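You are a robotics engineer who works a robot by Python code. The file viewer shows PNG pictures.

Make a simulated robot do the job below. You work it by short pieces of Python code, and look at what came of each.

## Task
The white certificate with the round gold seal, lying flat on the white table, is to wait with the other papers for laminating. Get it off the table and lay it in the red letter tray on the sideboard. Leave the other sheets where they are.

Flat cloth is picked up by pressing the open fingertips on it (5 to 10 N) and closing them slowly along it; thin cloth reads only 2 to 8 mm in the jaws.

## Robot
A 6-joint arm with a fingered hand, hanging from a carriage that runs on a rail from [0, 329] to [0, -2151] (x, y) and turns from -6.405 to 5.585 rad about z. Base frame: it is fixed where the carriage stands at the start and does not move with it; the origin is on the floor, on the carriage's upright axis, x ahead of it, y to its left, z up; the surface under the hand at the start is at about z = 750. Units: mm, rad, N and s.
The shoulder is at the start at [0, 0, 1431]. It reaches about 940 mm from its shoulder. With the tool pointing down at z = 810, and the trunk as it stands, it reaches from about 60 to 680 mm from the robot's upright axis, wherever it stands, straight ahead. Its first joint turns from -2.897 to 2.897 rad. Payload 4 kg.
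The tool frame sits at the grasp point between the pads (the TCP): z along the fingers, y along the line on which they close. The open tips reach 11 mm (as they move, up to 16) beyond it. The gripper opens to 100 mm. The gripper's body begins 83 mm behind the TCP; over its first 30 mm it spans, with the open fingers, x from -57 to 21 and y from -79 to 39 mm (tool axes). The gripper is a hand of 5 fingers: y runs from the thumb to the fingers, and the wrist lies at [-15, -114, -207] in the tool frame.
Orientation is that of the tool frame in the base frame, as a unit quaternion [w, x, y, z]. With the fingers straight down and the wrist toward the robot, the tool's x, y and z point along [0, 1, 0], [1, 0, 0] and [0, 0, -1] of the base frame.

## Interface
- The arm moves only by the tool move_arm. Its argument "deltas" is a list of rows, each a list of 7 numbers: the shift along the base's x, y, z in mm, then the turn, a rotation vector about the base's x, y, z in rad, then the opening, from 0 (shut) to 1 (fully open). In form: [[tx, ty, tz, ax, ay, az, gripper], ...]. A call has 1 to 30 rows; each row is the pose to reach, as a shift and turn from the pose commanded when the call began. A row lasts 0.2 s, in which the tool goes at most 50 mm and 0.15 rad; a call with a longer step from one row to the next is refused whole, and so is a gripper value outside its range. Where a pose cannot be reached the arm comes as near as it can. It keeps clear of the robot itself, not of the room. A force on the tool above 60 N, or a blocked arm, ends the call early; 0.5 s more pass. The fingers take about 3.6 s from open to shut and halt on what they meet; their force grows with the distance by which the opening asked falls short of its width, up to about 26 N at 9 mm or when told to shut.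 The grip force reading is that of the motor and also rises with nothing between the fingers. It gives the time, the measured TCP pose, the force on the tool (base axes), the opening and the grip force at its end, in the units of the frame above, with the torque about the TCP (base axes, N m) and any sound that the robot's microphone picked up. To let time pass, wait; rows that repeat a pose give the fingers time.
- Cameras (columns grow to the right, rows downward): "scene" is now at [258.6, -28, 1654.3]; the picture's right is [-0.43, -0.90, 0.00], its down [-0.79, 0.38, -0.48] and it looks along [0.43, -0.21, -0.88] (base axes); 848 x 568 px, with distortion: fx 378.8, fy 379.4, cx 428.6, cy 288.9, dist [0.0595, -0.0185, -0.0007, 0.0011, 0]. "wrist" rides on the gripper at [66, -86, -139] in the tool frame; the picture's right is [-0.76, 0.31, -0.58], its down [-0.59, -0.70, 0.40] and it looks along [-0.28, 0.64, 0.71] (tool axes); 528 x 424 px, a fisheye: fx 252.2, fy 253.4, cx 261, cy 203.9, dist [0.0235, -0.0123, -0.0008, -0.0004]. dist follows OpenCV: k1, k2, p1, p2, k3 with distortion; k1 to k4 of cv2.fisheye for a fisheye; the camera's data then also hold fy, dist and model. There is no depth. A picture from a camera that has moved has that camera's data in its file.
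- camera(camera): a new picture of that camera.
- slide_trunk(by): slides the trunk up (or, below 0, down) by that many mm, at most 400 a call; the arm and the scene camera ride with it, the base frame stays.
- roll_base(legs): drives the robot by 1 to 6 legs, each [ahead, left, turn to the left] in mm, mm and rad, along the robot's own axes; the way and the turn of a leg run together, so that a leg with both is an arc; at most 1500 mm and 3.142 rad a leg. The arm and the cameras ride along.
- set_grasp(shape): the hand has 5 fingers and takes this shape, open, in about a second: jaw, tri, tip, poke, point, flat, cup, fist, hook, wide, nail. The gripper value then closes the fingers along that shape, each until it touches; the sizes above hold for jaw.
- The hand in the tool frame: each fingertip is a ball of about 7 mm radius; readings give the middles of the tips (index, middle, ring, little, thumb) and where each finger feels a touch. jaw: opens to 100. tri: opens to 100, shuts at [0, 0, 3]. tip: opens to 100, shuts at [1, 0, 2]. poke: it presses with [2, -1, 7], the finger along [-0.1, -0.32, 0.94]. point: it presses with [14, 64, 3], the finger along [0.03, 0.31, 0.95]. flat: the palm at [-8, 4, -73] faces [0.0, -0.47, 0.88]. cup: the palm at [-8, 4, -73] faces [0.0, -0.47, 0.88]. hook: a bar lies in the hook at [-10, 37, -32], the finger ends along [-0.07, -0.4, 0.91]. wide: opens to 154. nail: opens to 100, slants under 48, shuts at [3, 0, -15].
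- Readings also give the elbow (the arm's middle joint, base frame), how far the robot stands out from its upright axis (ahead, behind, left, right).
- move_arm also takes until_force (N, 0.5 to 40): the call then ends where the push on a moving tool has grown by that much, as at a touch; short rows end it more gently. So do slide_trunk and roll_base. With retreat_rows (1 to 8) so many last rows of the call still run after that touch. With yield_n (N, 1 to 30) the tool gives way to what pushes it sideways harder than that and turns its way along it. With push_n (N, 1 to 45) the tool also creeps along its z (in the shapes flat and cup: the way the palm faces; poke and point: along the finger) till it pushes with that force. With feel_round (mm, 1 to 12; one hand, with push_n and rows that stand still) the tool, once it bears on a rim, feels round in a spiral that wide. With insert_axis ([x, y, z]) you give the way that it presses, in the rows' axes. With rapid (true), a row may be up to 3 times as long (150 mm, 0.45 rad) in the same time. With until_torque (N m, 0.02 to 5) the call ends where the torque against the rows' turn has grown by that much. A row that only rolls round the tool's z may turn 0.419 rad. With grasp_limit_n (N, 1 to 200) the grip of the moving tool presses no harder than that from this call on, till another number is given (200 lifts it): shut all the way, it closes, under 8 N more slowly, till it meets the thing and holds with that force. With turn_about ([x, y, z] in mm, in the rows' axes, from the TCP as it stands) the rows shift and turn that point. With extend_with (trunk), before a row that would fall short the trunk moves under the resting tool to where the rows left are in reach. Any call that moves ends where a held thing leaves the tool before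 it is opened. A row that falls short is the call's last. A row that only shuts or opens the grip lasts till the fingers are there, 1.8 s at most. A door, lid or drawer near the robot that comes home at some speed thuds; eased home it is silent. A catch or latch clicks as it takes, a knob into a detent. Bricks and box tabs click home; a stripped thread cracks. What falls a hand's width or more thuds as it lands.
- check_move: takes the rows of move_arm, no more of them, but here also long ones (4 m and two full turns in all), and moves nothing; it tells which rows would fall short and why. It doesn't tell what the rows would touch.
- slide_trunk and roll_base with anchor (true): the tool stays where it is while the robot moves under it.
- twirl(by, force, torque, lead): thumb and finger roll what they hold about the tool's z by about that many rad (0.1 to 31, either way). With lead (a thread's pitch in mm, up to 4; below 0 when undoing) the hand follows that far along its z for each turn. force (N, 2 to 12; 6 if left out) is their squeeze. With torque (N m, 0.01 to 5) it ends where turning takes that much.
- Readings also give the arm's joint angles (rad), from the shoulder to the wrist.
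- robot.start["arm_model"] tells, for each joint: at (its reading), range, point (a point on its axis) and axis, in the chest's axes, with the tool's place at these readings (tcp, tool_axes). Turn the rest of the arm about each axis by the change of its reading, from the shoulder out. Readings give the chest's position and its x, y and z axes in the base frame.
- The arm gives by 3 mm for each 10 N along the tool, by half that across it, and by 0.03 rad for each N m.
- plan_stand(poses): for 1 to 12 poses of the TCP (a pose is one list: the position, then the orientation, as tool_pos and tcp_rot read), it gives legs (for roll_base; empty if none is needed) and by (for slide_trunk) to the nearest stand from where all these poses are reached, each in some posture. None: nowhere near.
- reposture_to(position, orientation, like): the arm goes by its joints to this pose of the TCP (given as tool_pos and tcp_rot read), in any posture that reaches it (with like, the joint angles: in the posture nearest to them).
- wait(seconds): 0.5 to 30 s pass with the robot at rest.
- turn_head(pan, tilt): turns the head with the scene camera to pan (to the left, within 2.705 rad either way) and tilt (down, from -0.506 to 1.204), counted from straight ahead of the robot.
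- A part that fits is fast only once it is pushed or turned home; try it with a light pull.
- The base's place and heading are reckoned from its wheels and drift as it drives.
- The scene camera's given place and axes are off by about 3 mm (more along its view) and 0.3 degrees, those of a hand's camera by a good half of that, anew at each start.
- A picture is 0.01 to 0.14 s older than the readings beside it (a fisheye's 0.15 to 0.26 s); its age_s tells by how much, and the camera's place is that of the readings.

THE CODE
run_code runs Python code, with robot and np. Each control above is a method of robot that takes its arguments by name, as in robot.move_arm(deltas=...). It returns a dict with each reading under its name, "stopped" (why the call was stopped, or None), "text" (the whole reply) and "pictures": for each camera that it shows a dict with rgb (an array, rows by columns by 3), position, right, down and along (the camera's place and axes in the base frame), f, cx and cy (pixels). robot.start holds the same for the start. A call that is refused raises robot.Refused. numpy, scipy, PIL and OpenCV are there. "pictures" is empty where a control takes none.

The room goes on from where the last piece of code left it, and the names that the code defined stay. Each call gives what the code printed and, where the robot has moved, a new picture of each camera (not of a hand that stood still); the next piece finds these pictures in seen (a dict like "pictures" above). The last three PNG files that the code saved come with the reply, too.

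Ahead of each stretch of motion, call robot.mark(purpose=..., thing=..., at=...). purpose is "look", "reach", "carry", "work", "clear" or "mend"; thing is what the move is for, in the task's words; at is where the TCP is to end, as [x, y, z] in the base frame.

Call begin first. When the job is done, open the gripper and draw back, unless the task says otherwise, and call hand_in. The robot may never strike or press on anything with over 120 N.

Request:
begin()

```text
The code runs in /workdir/runs/start0.
clock: 0.0
tool_pos: [469.6, -153.7, 959.0]
tcp_rot: [-0.001, 0.707, 0.707, 0.0]
ft_force: [-0.8, -0.2, 0.0]
ft_torque: [0.02, -0.01, 0.0]
width: 99.9
finger_force: 0.1
shape: jaw
fingertips: [[6.1, 54.5, 0.0], [-10.5, 56.0, 3.2], [-28.2, 57.3, 0.0], [-43.3, 52.7, -21.3], [0.1, -58.1, 3.1]]
joint angles: [0.641, 0.253, 0.0, 1.777, -1.354, -1.194, 0.801]
elbow: [104.1, -77.4, 1081.4]
trunk travel left (down, up): [-384.0, 216.0]
robot x, y, heading: [-3.6, 0.7, 0.001]
stands out: [539.0, 99.0, 99.0, 283.0]
chest position: [-0.1, 0.6, 1431.0]
chest axes: [[1.0, 0.0, 0.0], [0.0, 1.0, 0.0], [0.0, 0.0, 1.0]]
head pan, tilt: [-0.445, 1.073]
at 0 s; pictures: scene, wrist
```

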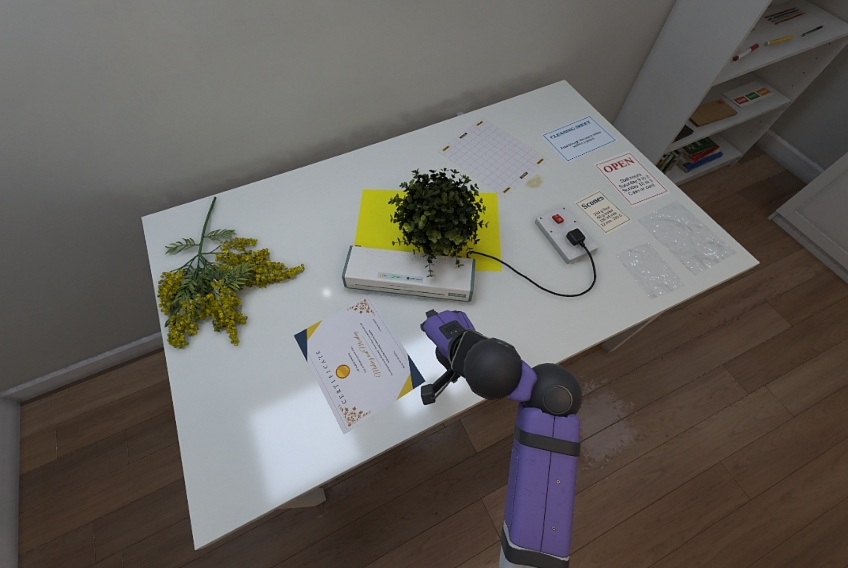

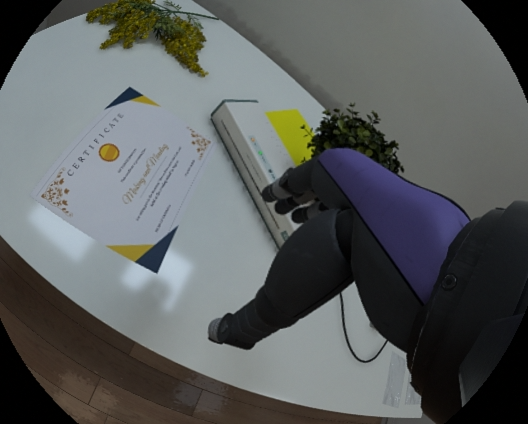

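```python
import cv2, json
from PIL import Image
s=robot.start
print({k:(v if k not in('pictures','text') else None) for k,v in s.items()})
for k,p in s['pictures'].items():
    print(k,{a:b for a,b in p.items() if a!='rgb'})
def save(p,name,box=None,sc=2):
    im=Image.fromarray(p['rgb'])
    if box: im=im.crop(box)
    im=im.resize((im.width*sc,im.height*sc),Image.BICUBIC); im.save(name)
save(s['pictures']['scene'],'a.png',(260,270,480,460),5)
save(s['pictures']['scene'],'b.png',None,2)
save(s['pictures']['wrist'],'c.png',None,3)
```

```text
{'stopped': None, 'text': None, 'clock': 0.0, 'tool_pos': [469.6, -153.7, 959.0], 'tcp_rot': [-0.001, 0.707, 0.707, 0.0], 'ft_force': [-0.8, -0.2, 0.0], 'ft_torque': [0.02, -0.01, 0.0], 'width': 99.9, 'finger_force': 0.1, 'shape': 'jaw', 'fingertips': [[6.1, 54.5, 0.0], [-10.5, 56.0, 3.2], [-28.2, 57.3, 0.0], [-43.3, 52.7, -21.3], [0.1, -58.1, 3.1]], 'joint angles': [0.641, 0.253, 0.0, 1.777, -1.354, -1.194, 0.801], 'elbow': [104.1, -77.4, 1081.4], 'trunk travel left (down, up)': [-384.0, 216.0], 'robot x, y, heading': [-3.6, 0.7, 0.001], 'stands out': [539.0, 99.0, 99.0, 283.0], 'chest position': [-0.1, 0.6, 1431.0], 'chest axes': [[1.0, 0.0, 0.0], [0.0, 1.0, 0.0], [0.0, 0.0, 1.0]], 'head pan, tilt': [-0.445, 1.073], 'pictures': None, 'arm_model': {'at': [0.64106, 0.25272, 0.0, 1.77675, -1.3549, -1.19346, 0.80146], 'range': [[-2.86234, 2.86234], [-1.15192, 2.16421], [0.0, 0.0], [0.03491, 2.56563], [-1.46608, 1.46608], [-2.00713, 2.00713], [-3.00197, 3.00197]], 'point': [[0.0, 0.0, 102.8], [0.0, 0.0, 0.0], [22.3, -16.7, -107.8], [103.5, -77.2, -350.0], [296.2, -221.1, -273.1], [353.9, -168.9, -265.6], [396.0, -168.9, -321.5]], 'axis': [[0.0, 0.0, -1.0], [-0.5981, -0.8014, 0.0], [0.0, 0.0, 0.0], [-0.5981, -0.8014, 0.0], [0.3548, -0.2648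, -0.8967], [0.5738, -0.6956, 0.4324], [0.6018, -0.0001, -0.7987]], 'slides': [False, False, False, False, False, False, False], 'tcp': [468.1, -153.9, -472.6], 'tool_axes': [[0.0, 1.0, -0.0002], [1.0, 0.0, 0.0], [0.0, -0.0002, -1.0]]}}
scene {'position': array([ 258.6,  -28. , 1654.3]), 'right': array([-0.4313, -0.9022,  0.    ]), 'down': array([-0.7929,  0.379 , -0.4772]), 'along': array([ 0.4306, -0.2058, -0.8788]), 'f': 378.8, 'cx': 428.6, 'cy': 288.9, 'fy': 379.4, 'dist': array([ 0.0595, -0.0185, -0.0007,  0.0011,  0.    ]), 'model': 'radial', 'age_s': 0.054}
wrist {'position': array([ 383.3,  -88.7, 1098.7]), 'right': array([ 0.3068, -0.7579,  0.5758]), 'down': array([-0.7038, -0.5879, -0.3987]), 'along': array([ 0.6407, -0.2829, -0.7137]), 'f': 252.2, 'cx': 261.0, 'cy': 203.9, 'fy': 253.4, 'dist': array([ 0.0235, -0.0123, -0.0008, -0.0004]), 'model': 'fisheye', 'age_s': 0.198}
at 0 s; pictures: a.png, b.png, c.png
```

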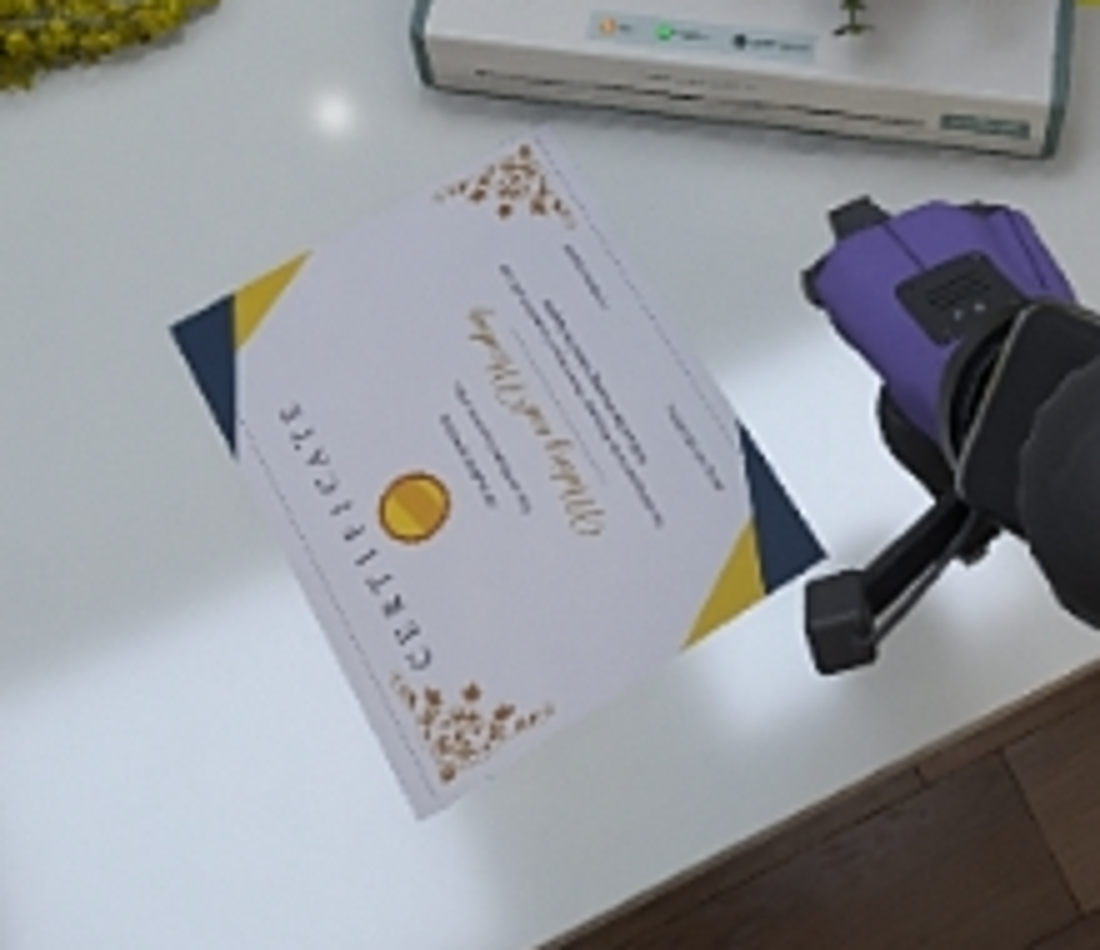

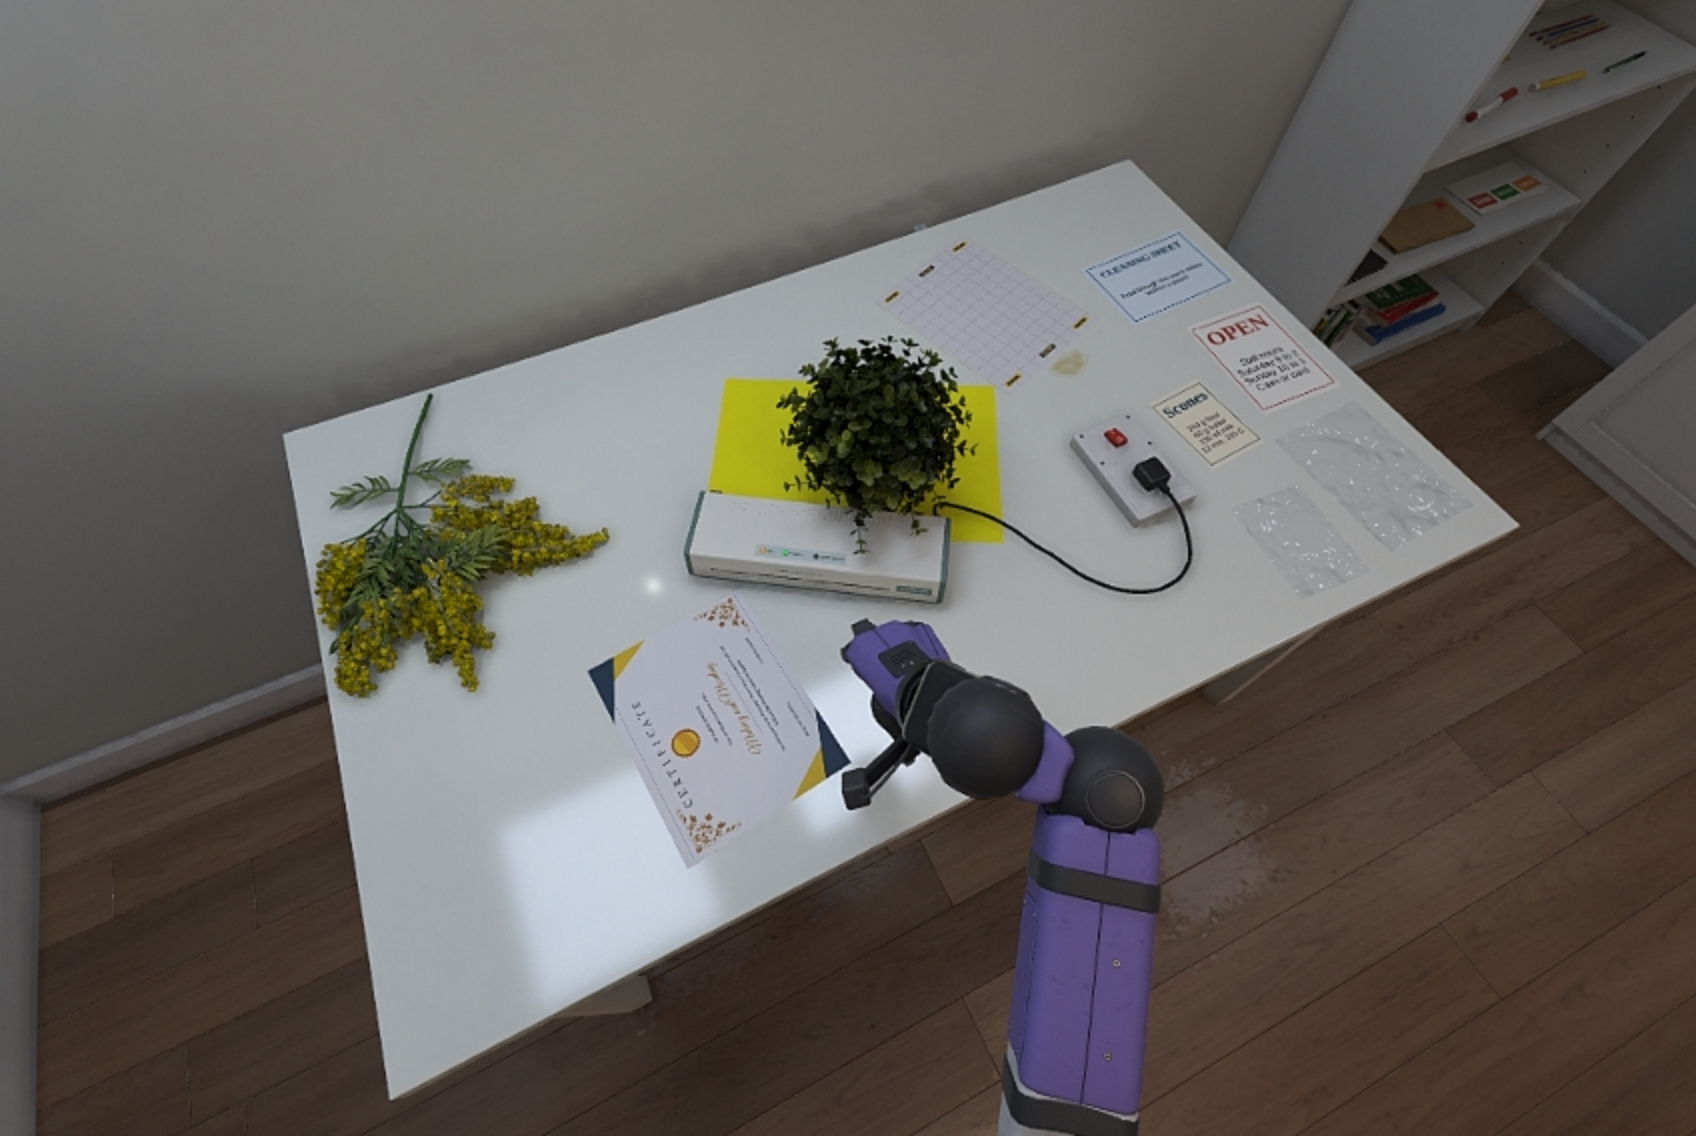

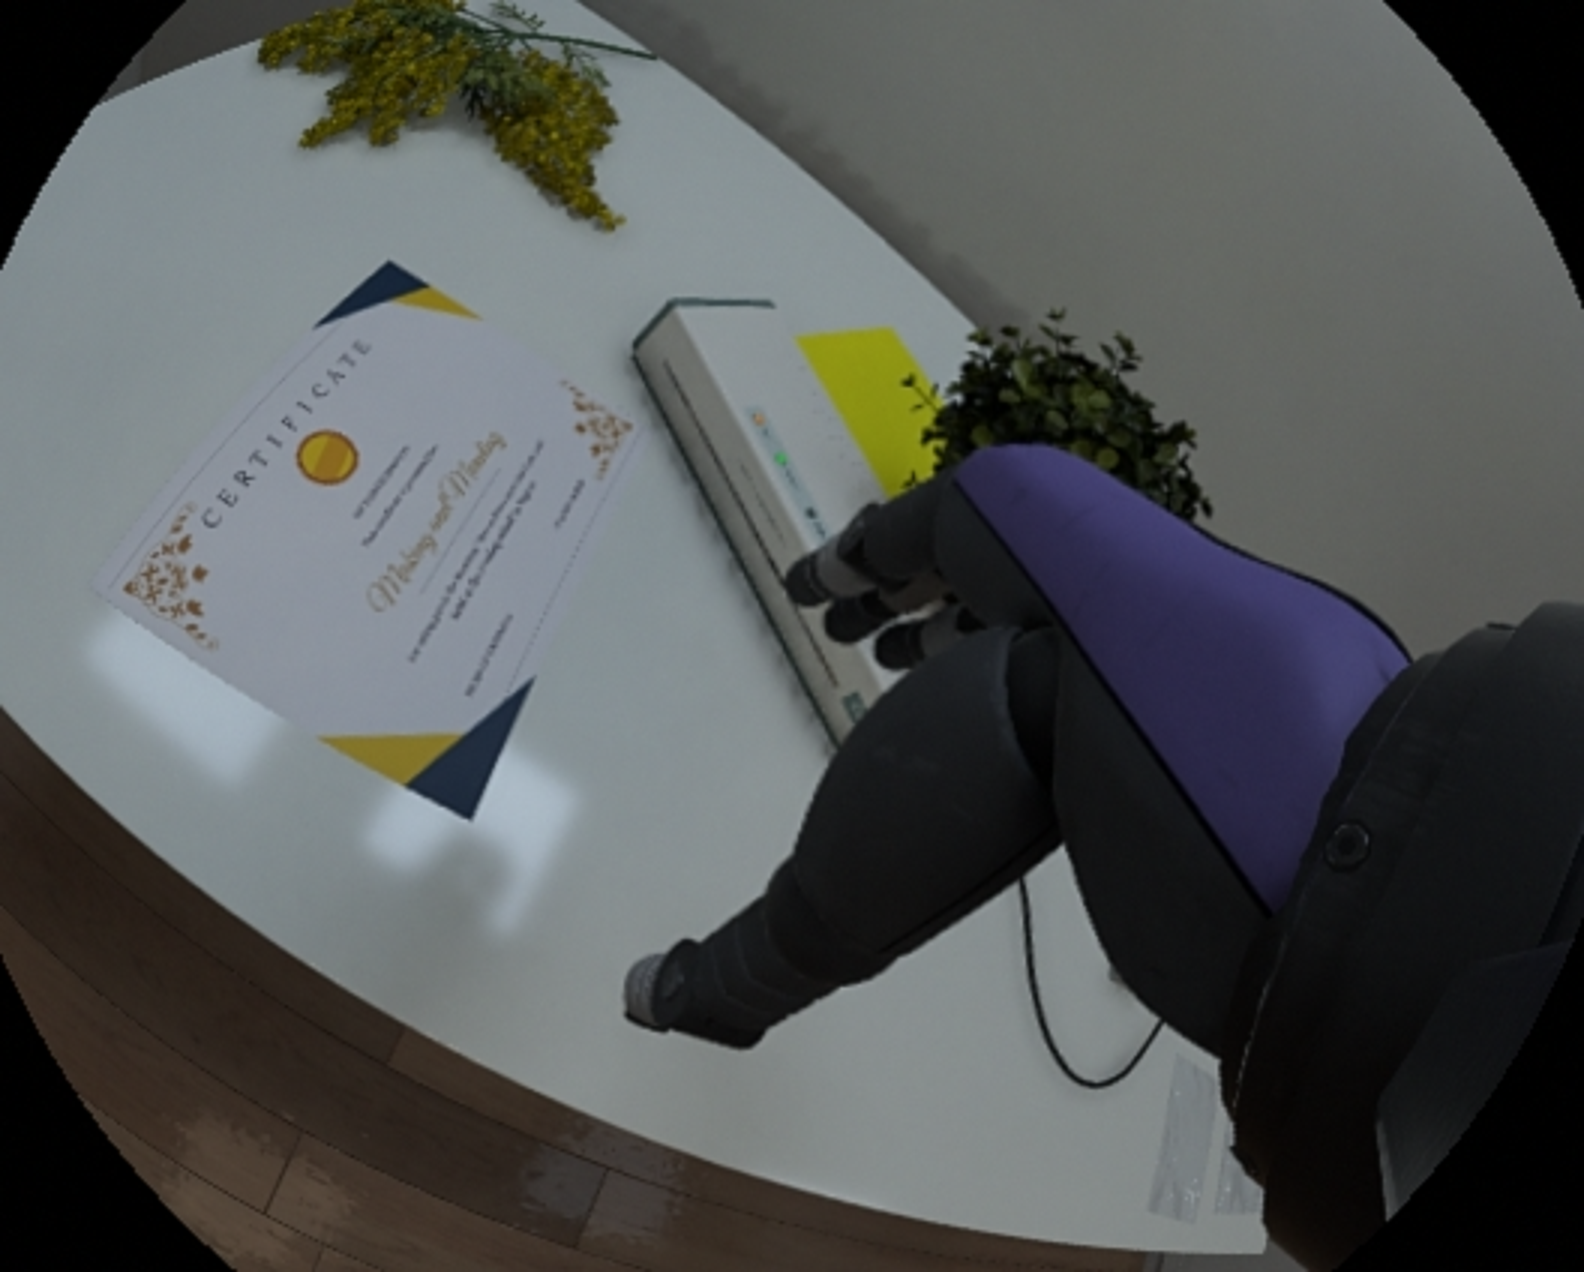

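```python
from scipy.spatial.transform import Rotation as R
np.set_printoptions(precision=3,suppress=True,linewidth=160)
def ray(p,uv):
    K=np.array([[p['f'],0,p['cx']],[0,p.get('fy',p['f']),p['cy']],[0,0,1.]])
    pt=np.array(uv,float).reshape(1,1,2)
    if p.get('model')=='fisheye': n=cv2.fisheye.undistortPoints(pt,K,np.array(p['dist'],float)).ravel()
    else: n=cv2.undistortPoints(pt,K,np.array(p['dist'],float)).ravel()
    d=n[0]*np.array(p['right'])+n[1]*np.array(p['down'])+np.array(p['along'])
    return np.array(p['position'],float),d/np.linalg.norm(d)
def onz(p,uv,z):
    o,d=ray(p,uv); return o+d*(z-o[2])/d[2]
def proj(p,X):
    X=np.atleast_2d(np.array(X,float))
    K=np.array([[p['f'],0,p['cx']],[0,p.get('fy',p['f']),p['cy']],[0,0,1.]])
    M=np.array([p['right'],p['down'],p['along']]); c=(X-p['position'])@M.T
    if p.get('model')=='fisheye': u=cv2.fisheye.projectPoints(c.reshape(-1,1,3),np.zeros(3),np.zeros(3),K,np.array(p['dist'],float))[0]
    else: u=cv2.projectPoints(c,np.zeros(3),np.zeros(3),K,np.array(p['dist'],float))[0]
    return u.reshape(-1,2)
def tri(obs):
    A=np.zeros((3,3));b=np.zeros(3);rs=[ray(p,uv) for p,uv in obs]
    for o,d in rs:
        P=np.eye(3)-np.outer(d,d);A+=P;b+=P@o
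    X=np.linalg.solve(A,b)
    return X,[round(float(np.linalg.norm(np.cross(X-o,d))),1) for o,d in rs]
S0=s['pictures']['scene'];W0=s['pictures']['wrist']
def un(u,v,box=(0,0),sc=1): return (box[0]+(u+.5)/sc-.5,box[1]+(v+.5)/sc-.5)
cs=[(169,326),(541,122),(828,556),(420,822),(415,507)]
cw=[(389,260),(645,423),(472,821),(89,585),(327,457)]
for a,b in zip(cs,cw):
    a=un(*a,(260,270),5);b=un(*b,(0,0),3)
    print(onz(S0,a,750),onz(W0,b,750),tri([(S0,a),(W0,b)]))
for a in [(390,1099),(1518,524),(1129,160),(284,434),(800,876),(1200,676)]:
    print(onz(S0,un(*a,(0,0),2),750))
for a in [(0,706),(400,1021),(800,1191),(1150,1250)]:
    print(onz(W0,un(*a,(0,0),3),750))
robot.mark(purpose="look",thing="red letter tray on the sideboard",at=s['tool_pos'])
r=robot.turn_head(pan=-1.7,tilt=0.6)
print(r['text'])
```

```text
[730.174 126.233 750.   ] [726.786 120.78  750.   ] (array([736.171, 127.426, 739.733]), [0.8, 0.8])
[758.243 -85.245 750.   ] [753.045 -82.943 750.   ] (array([762.639, -84.286, 741.395]), [1.5, 1.5])
[ 479.64  -124.547  750.   ] [ 477.529 -126.686  750.   ] (array([ 498.235, -133.853,  673.633]), [1.2, 1.2])
[451.581  90.176 750.   ] [451.991  86.701 750.   ] (array([453.717,  91.415, 740.591]), [0.1, 0.1])
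[587.75   45.503 750.   ] [586.15   42.045 750.   ] (array([591.873,  46.141, 739.569]), [0.4, 0.4])
[380.874 414.911 750.   ]
[  389.169 -1087.154   750.   ]
[ 1286.7   -1083.011   750.   ]
[1282.809  418.123  750.   ]
[389.942 -19.474 750.   ]
[ 390.806 -566.854  750.   ]
[381.361  83.332 750.   ]
[ 380.984 -140.888  750.   ]
[ 379.375 -366.44   750.   ]
[ 379.682 -766.298  750.   ]
clock: 1.8
tool_pos: [469.6, -153.7, 959.0]
tcp_rot: [-0.001, 0.707, 0.707, 0.0]
ft_force: [-0.3, 0.5, 0.2]
ft_torque: [-0.03, -0.02, -0.03]
width: 99.9
finger_force: 0.1
shape: jaw
fingertips: [[6.1, 54.5, 0.0], [-10.5, 56.0, 3.2], [-28.2, 57.3, 0.0], [-43.3, 52.7, -21.3], [0.1, -58.1, 3.1]]
joint angles: [0.641, 0.253, 0.0, 1.777, -1.354, -1.194, 0.801]
elbow: [104.1, -77.4, 1081.4]
trunk travel left (down, up): [-384.0, 216.0]
robot x, y, heading: [-3.6, 0.7, 0.001]
stands out: [539.0, 99.0, 99.0, 283.0]
chest position: [-0.1, 0.6, 1431.0]
chest axes: [[1.0, 0.0, 0.0], [0.0, 1.0, 0.0], [0.0, 0.0, 1.0]]
head pan, tilt: [-1.698, 0.602]
at 2 s; pictures: scene, wrist
```

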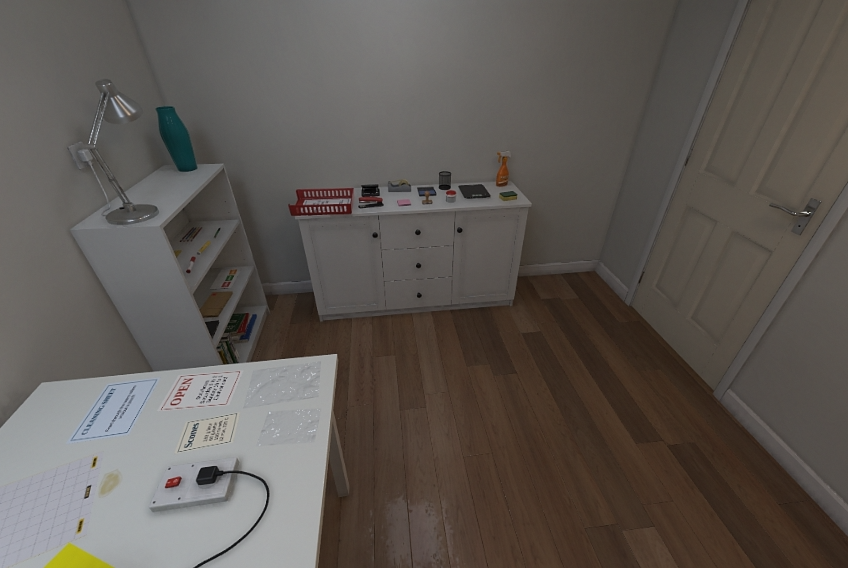

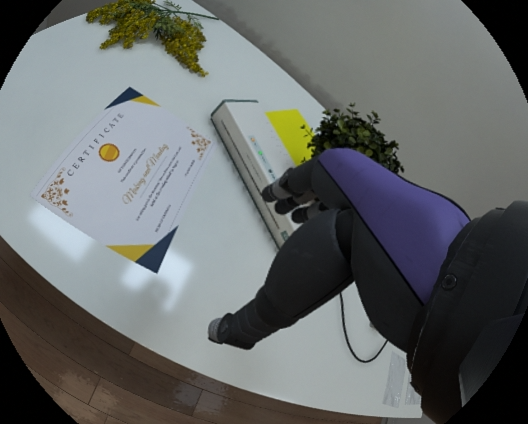

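```python
S1=seen['scene']
print({a:b for a,b in S1.items() if a!='rgb'})
save(S1,'a.png',(270,160,410,240),10)
save(S1,'b.png',(270,130,550,340),5)
save(S1,'c.png',(290,330,400,568),5)
for a in [(320,321),(513,304)]: print(onz(S1,a,0))
for z in (750,800,850):
    print(z,[onz(S1,a,z) for a in [(295,220),(531,205),(337,354),(317,567),(41,383)]])
```

```text
{'position': array([ 188.8,  -87.6, 1691. ]), 'right': array([-0.992,  0.127,  0.   ]), 'down': array([ 0.072,  0.562, -0.824]), 'along': array([-0.104, -0.817, -0.567]), 'f': 378.8, 'cx': 428.6, 'cy': 288.9, 'fy': 379.4, 'dist': array([ 0.059, -0.018, -0.001,  0.001,  0.   ]), 'model': 'radial', 'age_s': 0.025}
[  680.365 -2228.696     0.   ]
[ -718.224 -2249.404     0.   ]
750 [array([  705.564, -2250.936,   750.   ]), array([ -751.458, -2295.697,   750.   ]), array([  384.138, -1086.684,   750.   ]), array([ 377.9  , -455.733,  750.   ]), array([ 1285.709, -1081.675,   750.   ])]
800 [array([  678.105, -2135.987,   800.   ]), array([ -701.497, -2178.37 ,   800.   ]), array([  373.759, -1033.598,   800.   ]), array([ 367.852, -436.172,  800.   ]), array([ 1227.425, -1028.855,   800.   ])]
850 [array([  650.647, -2021.038,   850.   ]), array([ -651.536, -2061.043,   850.   ]), array([ 363.38 , -980.512,  850.   ]), array([ 357.805, -416.612,  850.   ]), array([1169.141, -976.035,  850.   ])]
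at 2 s; pictures: a.png, b.png, c.png
```

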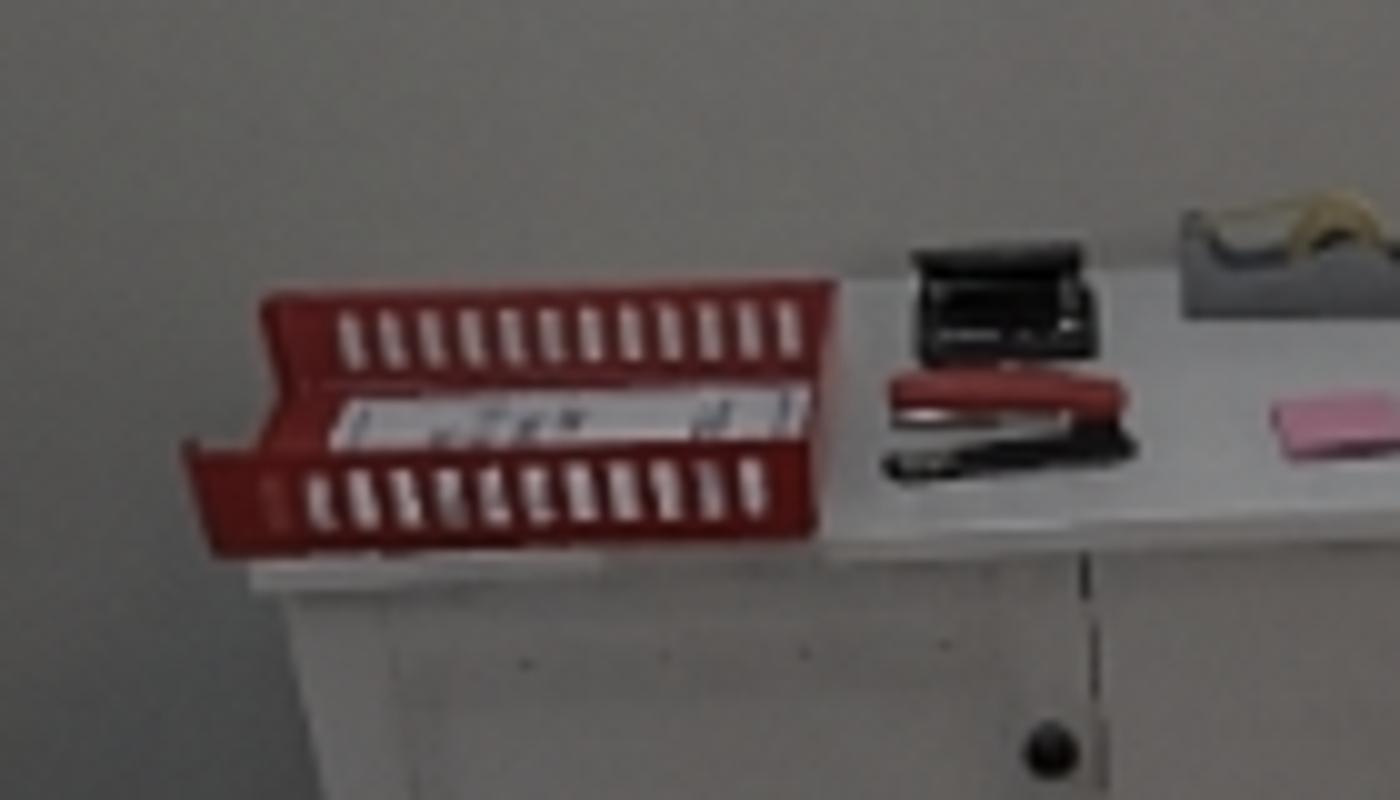

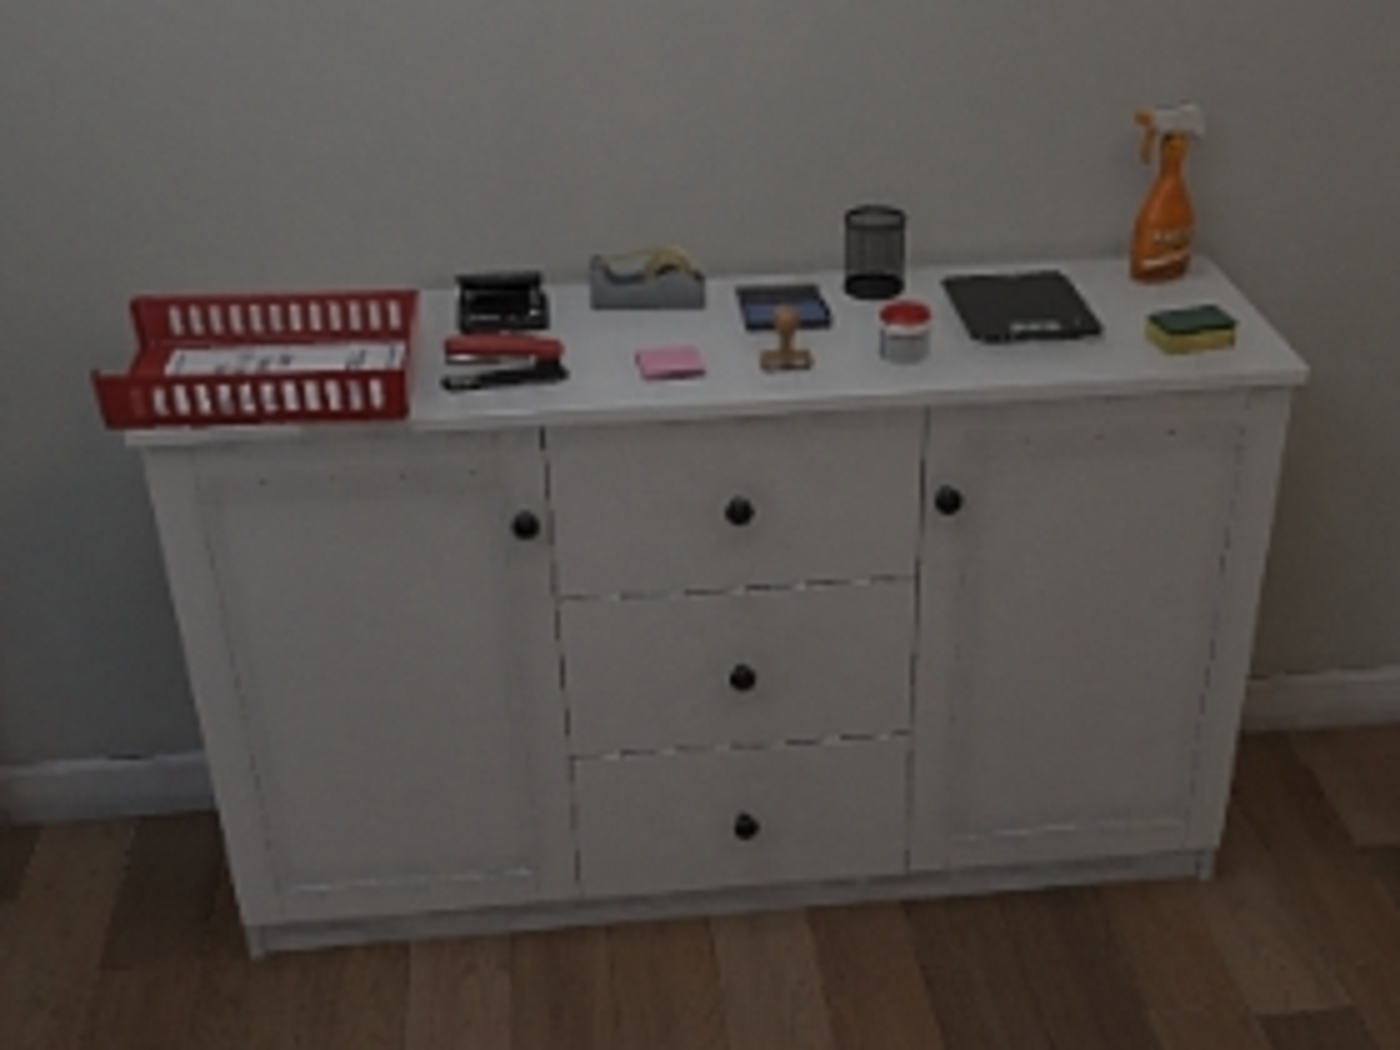

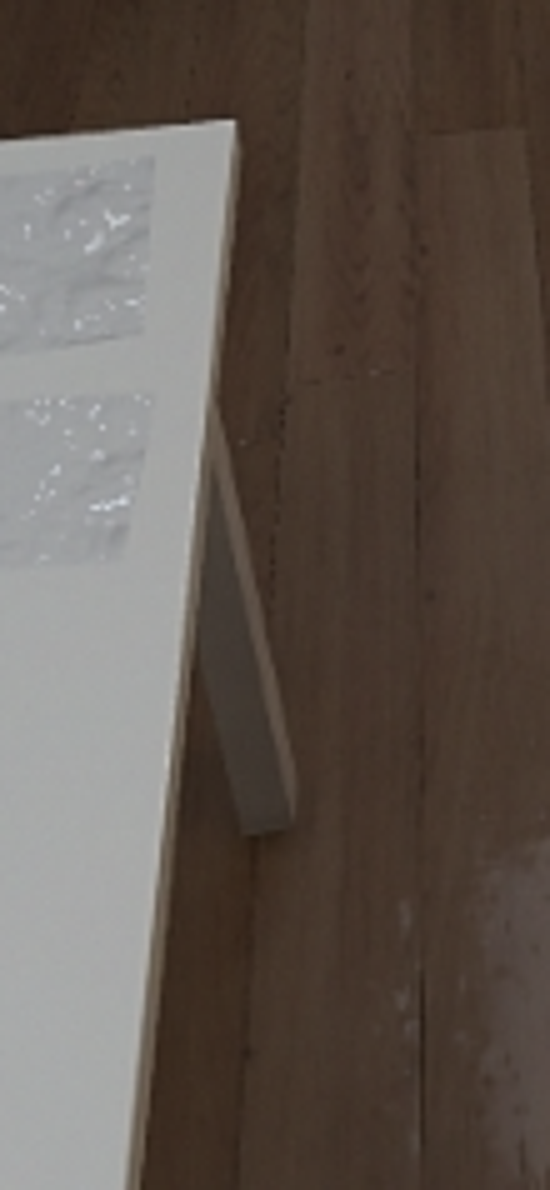

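```python
from scipy.optimize import least_squares
am=s['arm_model'];Q0=np.array(am['at']);RG=np.array(am['range']);PT=np.array(am['point']);AX=np.array(am['axis'])
T0=np.array(am['tool_axes']).T
def fk(q,chest=(0,0,1431)):
    Rm=np.eye(3);t=np.zeros(3);pts=[]
    for i in range(7):
        pts.append(Rm@PT[i]+t+chest)
        if i==2: continue
        Ri=R.from_rotvec(AX[i]/np.linalg.norm(AX[i])*(q[i]-Q0[i])).as_matrix()
        t=t+Rm@(PT[i]-Ri@PT[i]);Rm=Rm@Ri
    return Rm@np.array(am['tcp'])+t+chest,Rm@T0,np.array(pts)
IDX=[0,1,3,4,5,6]
def ik(p,M,q0,chest=(0,0,1431),lim=True):
    def f(x):
        q=np.zeros(7);q[IDX]=x;a,b,_=fk(q,chest)
        return np.r_[a-p,300*R.from_matrix(b@M.T).as_rotvec()]
    lo,hi=RG[IDX,0],RG[IDX,1]
    if not lim: lo=lo-2;hi=hi+2
    r=least_squares(f,np.clip(np.array(q0)[IDX],lo+1e-3,hi-1e-3),bounds=(lo,hi))
    q=np.zeros(7);q[IDX]=r.x;return q,np.linalg.norm(r.fun)
def allik(p,M,chest=(0,0,1431),n=14):
    out=[];rng=np.random.default_rng(0)
    for k in range(n):
        q,e=ik(np.array(p,float),M,rng.uniform(RG[:,0],RG[:,1])*np.array([.4,.5,0,1,.7,.7,1]),chest)
        if e<1 and not any(np.abs(q-o).max()<.02 for o in out): out.append(q)
    return out
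def Rz(d): return R.from_euler('z',d,degrees=True).as_matrix()
def Ry(d): return R.from_euler('y',d,degrees=True).as_matrix()
def Rx(d): return R.from_euler('x',d,degrees=True).as_matrix()
def MA(th,yaw=0): return Rz(yaw)@Ry(th)@np.array([[0,1,0],[0,0,1],[1,0,0.]]).T   # thumb below
def MB(th,yaw=0): return Rz(yaw)@Ry(th)@np.array([[0,-1,0],[0,0,-1],[1,0,0.]]).T # thumb above
for name,p,M,ch in [('slide0',(605,0,760),MA(90),(0,0,1431)),('slide0 end',(465,-20,760),MA(90),(0,0,1431)),
   ('slide+90',(560,0,760),MA(90,90),(0,0,1431)),('slide-90',(560,0,760),MA(90,-90),(0,0,1431)),
   ('slide+90e',(420,-20,760),MA(90,90),(0,0,1431)),('slide-90e',(420,-20,760),MA(90,-90),(0,0,1431)),
   ('slideB60',(600,0,790),MB(60,7.5),(0,0,1431)),
   ('pinchA',(355,-30,750),MA(10,7.5),(0,0,1431)),('pinchA low',(355,-30,750),MA(10,7.5),(0,0,1231)),
   ('pinchB',(355,-30,750),MB(5,7.5),(0,0,1431)),('pinchB y-100',(355,-100,750),MB(5,7.5),(0,0,1431)),('pinchB y-100 yaw0',(355,-100,750),MB(5,0),(0,0,1431)),
   ('liftB',(330,-100,1000),MB(5,0),(0,0,1431)),('liftB up',(330,-100,1000),MB(5,0),(0,0,1581)),
   ('trayB20',(440,-2360,880),MB(20),(0,-2151,1431)),('trayB45',(440,-2360,820),MB(45),(0,-2151,1431)),('trayB65',(440,-2360,820),MB(65),(0,-2151,1431)),
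   ('trayA45',(440,-2360,870),MA(45),(0,-2151,1431))]:
    print(name,*allik(p,M,ch),sep='\n   ')
```

```text
slide0
   [ 0.034  0.45   0.     0.776 -0.025 -0.58  -0.014]
slide0 end
   [ 0.122 -0.004  0.     1.403 -0.101 -0.755 -0.028]
slide+90
slide-90
slide+90e
   [ 0.463  0.573  0.     0.461 -1.252 -0.968 -0.94 ]
slide-90e
   [-0.415  0.409  0.     0.754  1.403 -0.978  0.706]
slideB60
pinchA
pinchA low
pinchB
   [ 0.458 -0.373  0.     1.431 -0.444 -0.283  2.854]
pinchB y-100
   [ 0.893 -0.272  0.     1.335 -0.764 -0.408  2.672]
pinchB y-100 yaw0
   [ 0.716 -0.327  0.     1.395 -0.54  -0.321  2.801]
liftB
   [ 1.074 -0.431  0.     2.348 -1.41  -0.847 -2.675]
liftB up
   [ 0.925 -0.487  0.     1.836 -0.794 -0.587  2.929]
trayB20
   [ 0.781  0.007  0.     1.683 -0.933 -1.073 -2.966]
trayB45
   [ 0.606  0.201  0.     1.401 -0.763 -1.456 -2.984]
trayB65
   [ 0.245  0.605  0.     0.755  1.424 -1.52   1.477]
   [ 0.551  0.538  0.     0.892 -1.234 -1.686 -2.451]
trayA45
   [ 1.027 -0.005  0.     1.267 -1.011  0.023 -0.263]
at 2 s; pictures: none, as the robot has not moved
```

```python
def MP(th,psi,yaw=0): return Rz(yaw)@Ry(th)@MB(0,psi)
def ikB(p,M,ch):
    best=None
    w=np.array(p)+M@np.array([-15,-114,-207])-ch
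    j1=-np.arctan2(w[1],w[0])
    q,e=ik(np.array(p,float),M,[j1,0,0,1.4,-0.5*np.sign(j1),-0.7,3.1],ch,lim=False)
    return q,e
def fmt(q,e): return '   --fail--     ' if e>1 else '%5.2f %5.2f %5.2f'%(q[3],q[4],q[6])
print('pinch (J4,J5,J7) for dy=0,-100,-200,-300,-400')
for psi in (-30,-15,0,15,30):
  for h in (1250,1431):
    print(psi,h,' | '.join(fmt(*ikB((355,dy,750),MP(3,psi),np.array((0,0,h)))) for dy in (0,-100,-200,-300,-400)))
print('tray')
for psi in (-30,-15,0,15,30):
  for h in (1300,1431,1540,1640):
   for ry in (-2151,-2050):
    print(psi,h,ry,' | '.join(fmt(*ikB((x,-2360,z),MP(th,psi),np.array((0,ry,h)))) for x,z,th in [(450,1080,3),(440,900,20),(430,830,40),(420,830,55)]))
```

```text
pinch (J4,J5,J7) for dy=0,-100,-200,-300,-400
-30 1250  1.92  1.56  2.95 |  2.04  1.03  3.05 |  2.04  0.22  3.10 |  1.93 -0.35  3.15 |  1.72 -0.62  3.19
-30 1431  1.15  1.04  3.74 |  1.31  0.68  3.54 |  1.34  0.14  3.20 |  1.21 -0.23  2.97 |  0.93 -0.41  2.85
-15 1250  2.05  1.10  3.07 |  2.11  0.15  3.12 |  2.02 -0.66  3.17 |  1.84 -1.00  3.25 |  1.56 -1.10  3.23
-15 1431  1.33  0.73  3.59 |  1.41  0.10  3.19 |  1.31 -0.43  2.86 |  1.09 -0.65  2.73 |  0.67 -0.72  2.60
0 1250  2.13  0.19  3.15 |  2.08 -0.87  3.17 |  1.91 -1.29  3.29 |  1.66 -1.42  3.30 |  1.30 -1.40  3.17
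0 1431  1.43  0.12  3.22 |  1.36 -0.57  2.78 |  1.17 -0.85  2.63 |  0.84 -0.93  2.53 |    --fail--     
15 1250  2.09 -0.92  3.18 |  1.96 -1.47  3.31 |  1.73 -1.65  3.34 |  1.40 -1.67  3.24 |  0.92 -1.55  2.98
15 1431  1.38 -0.60  2.77 |  1.21 -0.97  2.56 |  0.93 -1.10  2.47 |  0.19 -1.00  2.14 |    --fail--     
30 1250  1.98 -1.52  3.31 |  1.79 -1.79  3.36 |  1.49 -1.87  3.29 |  1.04 -1.80  3.07 |  0.05 -1.38  2.37
30 1431  1.22 -1.01  2.55 |  0.98 -1.20  2.44 |  0.52 -1.19  2.23 |    --fail--      |    --fail--     
tray
-30 1300 -2151  2.44 -0.46  3.63 |  2.07 -1.42  4.44 |  1.82 -1.20  4.21 |  1.72 -0.91  3.91
-30 1300 -2050  2.30  0.14  2.95 |  1.83 -2.08  4.93 |  1.62 -1.49  4.29 |  1.55 -1.11  3.90
-30 1431 -2151  2.21  1.16  2.29 |  1.77  0.75  2.68 |  1.40  1.14  2.32 |    --fail--     
-30 1431 -2050  2.10 -0.28  3.30 |  1.68  0.30  2.79 |  1.33  0.83  2.34 |  1.03  1.27  1.94
-30 1540 -2151  1.96  0.42  2.99 |  1.41  0.44  3.00 |  0.99  0.63  2.84 |  0.72  0.84  2.63
-30 1540 -2050  1.85 -0.09  3.13 |  1.30  0.18  2.91 |  0.85  0.46  2.73 |  0.51  0.67  2.58
-30 1640 -2151  1.65  0.29  3.14 |  0.87  0.33  3.16 |    --fail--      |    --fail--     
-30 1640 -2050  1.53 -0.06  3.10 |  0.68  0.13  2.98 |    --fail--      |    --fail--     
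-15 1300 -2151  2.45  0.43  2.63 |  2.16  0.32  2.67 |  1.93 -0.47  3.30 |  1.80 -0.48  3.30
-15 1300 -2050    --fail--      |  1.83 -1.96  4.53 |  1.78 -0.30  2.96 |  1.63 -0.56  3.18
-15 1431 -2151  2.22 -1.20  3.98 |  1.84 -0.13  3.02 |  1.56  0.65  2.41 |  1.18  1.57  1.58
-15 1431 -2050  2.01 -1.40  4.01 |  1.66 -0.53  3.12 |  1.42  0.26  2.51 |  1.09  1.20  1.72
-15 1540 -2151  1.97 -0.42  3.24 |  1.47 -0.07  2.96 |  1.16  0.24  2.77 |  0.97  0.59  2.50
-15 1540 -2050  1.78 -0.79  3.34 |  1.29 -0.29  2.88 |  0.95  0.10  2.65 |  0.73  0.45  2.42
-15 1640 -2151  1.66 -0.28  3.09 |  0.97 -0.05  2.94 |    --fail--      |    --fail--     
-15 1640 -2050  1.47 -0.56  3.06 |  0.69 -0.21  2.77 |    --fail--      |    --fail--     
0 1300 -2151    --fail--      |  1.97 -2.23  4.75 |  1.90  0.36  2.37 |  1.78 -0.03  2.71
0 1300 -2050  2.04 -2.14  4.68 |  1.69 -2.02  4.33 |  1.68  0.53  2.02 |  1.58 -0.05  2.54
0 1431 -2151  2.12 -1.70  4.19 |  1.73 -1.06  3.45 |  1.49 -0.88  3.36 |  1.45 -0.14  2.80
0 1431 -2050  1.85 -1.69  4.00 |  1.47 -1.17  3.37 |  1.26 -0.83  3.14 |    --fail--     
0 1540 -2151  1.87 -1.10  3.44 |  1.40 -0.58  2.97 |  1.13 -0.26  2.82 |  1.02  0.06  2.64
0 1540 -2050  1.61 -1.25  3.42 |  1.13 -0.71  2.87 |  0.83 -0.29  2.65 |  0.68  0.06  2.46
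0 1640 -2151  1.56 -0.79  3.07 |  0.89 -0.41  2.75 |    --fail--      |    --fail--     
0 1640 -2050  1.30 -0.95  3.01 |  0.26 -0.47  2.51 |    --fail--      |    --fail--     
15 1300 -2151  2.19 -2.20  4.69 |  1.80 -2.19  4.43 |  1.39 -2.46  4.74 |  1.67  0.28  2.23
15 1300 -2050  1.81 -2.11  4.35 |  1.44 -2.06  4.09 |  0.99 -2.17  4.23 |  1.41  0.26  2.07
15 1431 -2151  1.96 -1.88  4.08 |  1.51 -1.52  3.57 |  1.18 -1.47  3.62 |  0.84 -1.70  3.95
15 1431 -2050  1.61 -1.84  3.85 |  1.17 -1.47  3.34 |  0.88 -1.22  3.21 |  0.67 -1.18  3.29
15 1540 -2151  1.68 -1.49  3.49 |  1.18 -0.99  2.96 |  0.88 -0.67  2.84 |  0.75 -0.55  2.86
15 1540 -2050  1.35 -1.52  3.34 |  0.79 -0.96  2.75 |  0.21 -0.46  2.46 |    --fail--     
15 1640 -2151  1.36 -1.17  3.02 |  0.55 -0.66  2.53 |    --fail--      |    --fail--     
15 1640 -2050  0.99 -1.21  2.88 |    --fail--      |    --fail--      |    --fail--     
30 1300 -2151  1.95 -2.19  4.37 |  1.53 -2.21  4.16 |  1.07 -2.33  4.33 |  1.47  0.46  1.86
30 1300 -2050  1.50 -2.15  4.05 |  1.05 -2.07  3.79 |  0.52 -1.92  3.70 |  1.14  0.43  1.70
30 1431 -2151  1.71 -2.00  3.90 |  1.18 -1.72  3.46 |  0.78 -1.54  3.40 |  0.45 -1.49  3.49
30 1431 -2050  1.27 -1.94  3.62 |  0.71 -1.53  3.08 |  0.28 -1.05  2.78 |    --fail--     
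30 1540 -2151  1.42 -1.72  3.40 |  0.80 -1.19  2.81 |  0.17 -0.69  2.52 |    --fail--     
30 1540 -2050  0.95 -1.66  3.13 |    --fail--      |    --fail--      |    --fail--     
30 1640 -2151  1.05 -1.40  2.90 |    --fail--      |    --fail--      |    --fail--     
30 1640 -2050  0.40 -1.27  2.53 |    --fail--      |    --fail--      |    --fail--
at 2 s; pictures: none, as the robot has not moved
```

```python
from scipy.spatial.transform import Slerp
from scipy.interpolate import CubicSpline
last=r
def pose(r):
    w,x,y,z=r['tcp_rot'];return np.array(r['tool_pos'],float),R.from_quat([x,y,z,w]).as_matrix()
def rows_from(ps,Ms,gs,ref=None):
    p0,M0=ref if ref is not None else pose(last)
    return [[*map(float,np.array(p)-p0),*map(float,R.from_matrix(M@M0.T).as_rotvec()),float(g)] for p,M,g in zip(ps,Ms,gs)]
def ease(n):
    t=np.arange(1,n+1)/n; return 0.5*t+0.5*(3*t*t-2*t**3) if n<4 else 0.25*t+0.75*(3*t*t-2*t**3)
def bez(P,t):
    P=[np.array(p,float) for p in P]
    while len(P)>1: P=[(1-t)*a+t*b for a,b in zip(P[:-1],P[1:])]
    return P[0]
def path(ctrl,M1,n,g0,g1=None):
    p0,M0=pose(last);ts=ease(n);sl=Slerp([0,1],R.from_matrix([M0,M1]))
    g1=g0 if g1 is None else g1
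    return rows_from([bez([p0]+list(ctrl),t) for t in ts],[sl(min(t,1)).as_matrix() for t in ts],[g0+(g1-g0)*t for t in ts])
def show(r):
    global last;last=r;print(r['text'] if r.get('stopped') else '\n'.join(l for l in r['text'].split('\n') if not l.startswith(('chest axes','stands out','shape','head pan'))));print('stopped:',r.get('stopped'));print()
robot.mark(purpose="look",thing="certificate",at=last['tool_pos'])
last=robot.turn_head(pan=-0.1,tilt=1.2)
S2=robot.camera(camera='scene')['pictures']['scene']
rows=path([(590,-10,930),(618,8,860),(618,8,772)],MA(90),11,1)
print(robot.check_move(deltas=rows)['text'])
robot.mark(purpose="reach",thing="certificate",at=[618,8,760])
show(robot.move_arm(deltas=rows))
show(robot.move_arm(deltas=[[0,0,-2.0*i,0,0,0,1] for i in range(1,13)],until_force=2.5))
```

```text
every row is in reach
fingertips at the last pose, as now bent (base frame): [[671.0, 14.0, 772.0], [674.0, -3.0, 768.0], [673.0, -20.0, 772.0], [669.0, -35.0, 793.0], [559.0, 8.0, 769.0]]
clock: 6.8
tool_pos: [616.4, 6.5, 772.7]
tcp_rot: [-0.001, 0.707, 0.707, 0.0]
ft_force: [-1.3, -0.6, 0.1]
ft_torque: [0.01, 0.01, 0.01]
width: 99.9
finger_force: 0.0
fingertips: [[6.1, 54.5, 0.0], [-10.5, 56.0, 3.2], [-28.2, 57.3, 0.0], [-43.3, 52.7, -21.3], [0.1, -58.1, 3.1]]
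joint angles: [0.017, 0.476, 0.0, 0.771, -0.012, -0.602, -0.007]
elbow: [203.4, -4.7, 1116.1]
joints allow a turn about the tool's z of: [0.698, -0.524]
trunk travel left (down, up): [-384.0, 216.0]
robot x, y, heading: [-3.6, 0.7, 0.001]
chest position: [-0.1, 0.6, 1431.0]
stopped: None

clock: 8.7
tool_pos: [616.0, 7.2, 761.4]
tcp_rot: [-0.001, 0.707, 0.707, 0.0]
ft_force: [-0.3, 0.8, 0.3]
ft_torque: [-0.02, -0.02, 0.0]
width: 99.9
finger_force: 0.0
shape: jaw
fingertips: [[6.1, 54.5, 0.0], [-10.5, 56.0, 3.2], [-28.2, 57.3, 0.0], [-43.3, 52.7, -21.3], [0.1, -58.1, 3.1]]
joint angles: [0.017, 0.503, 0.0, 0.688, -0.012, -0.546, -0.007]
elbow: [211.1, -6.5, 1124.2]
joints allow a turn about the tool's z of: [0.524, -0.349]
trunk travel left (down, up): [-384.0, 216.0]
robot x, y, heading: [-3.6, 0.7, 0.001]
stands out: [687.0, 94.0, 94.0, 94.0]
chest position: [-0.1, 0.6, 1431.0]
chest axes: [[1.0, 0.0, 0.0], [0.0, 1.0, 0.0], [0.0, 0.0, 1.0]]
head pan, tilt: [-0.098, 1.203]
stopped in row 7: the force on the tool changed by as much as was asked; the commanded pose now lies on the row's line, as far along as the tool got
stopped: stopped in row 7: the force on the tool changed by as much as was asked; the commanded pose now lies on the row's line, as far along as the tool got
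at 9 s; pictures: scene, wrist
```

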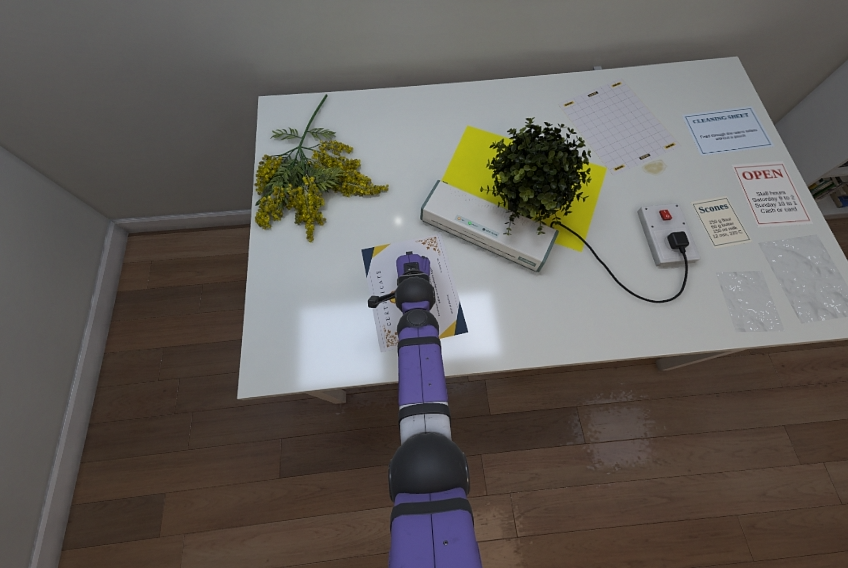

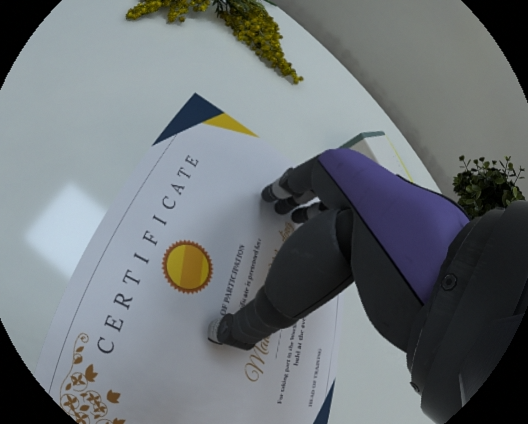

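```python
S3=seen['scene'];W3=seen['wrist']
robot.mark(purpose="work",thing="certificate (slide it to the table's edge)",at=[466,-43,760])
d=np.array([-150,-50,0.])
fr=[0,0,0.03,0.08,0.15,0.23,0.31,0.39,0.46,0.5]
show(robot.move_arm(deltas=[[*(d*f),0,0,0,1] for f in fr],push_n=4.5))
```

```text
clock: 11.4
tool_pos: [543.4, -16.3, 759.6]
tcp_rot: [-0.001, 0.707, 0.707, 0.0]
ft_force: [0.2, -0.1, 2.0]
ft_torque: [0.03, 0.03, -0.01]
width: 99.4
finger_force: 0.0
fingertips: [[6.1, 54.5, 0.0], [-10.5, 56.0, 3.2], [-28.2, 57.3, 0.0], [-43.3, 52.7, -21.3], [0.1, -58.1, 3.1]]
joint angles: [0.087, 0.223, 0.0, 1.121, -0.068, -0.7, -0.026]
elbow: [118.4, -9.0, 1078.6]
joints allow a turn about the tool's z of: [1.047, -0.873]
trunk travel left (down, up): [-384.0, 216.0]
robot x, y, heading: [-3.6, 0.7, 0.001]
chest position: [0.2, 0.7, 1431.0]
stopped: None
at 11 s; pictures: scene, wrist
```

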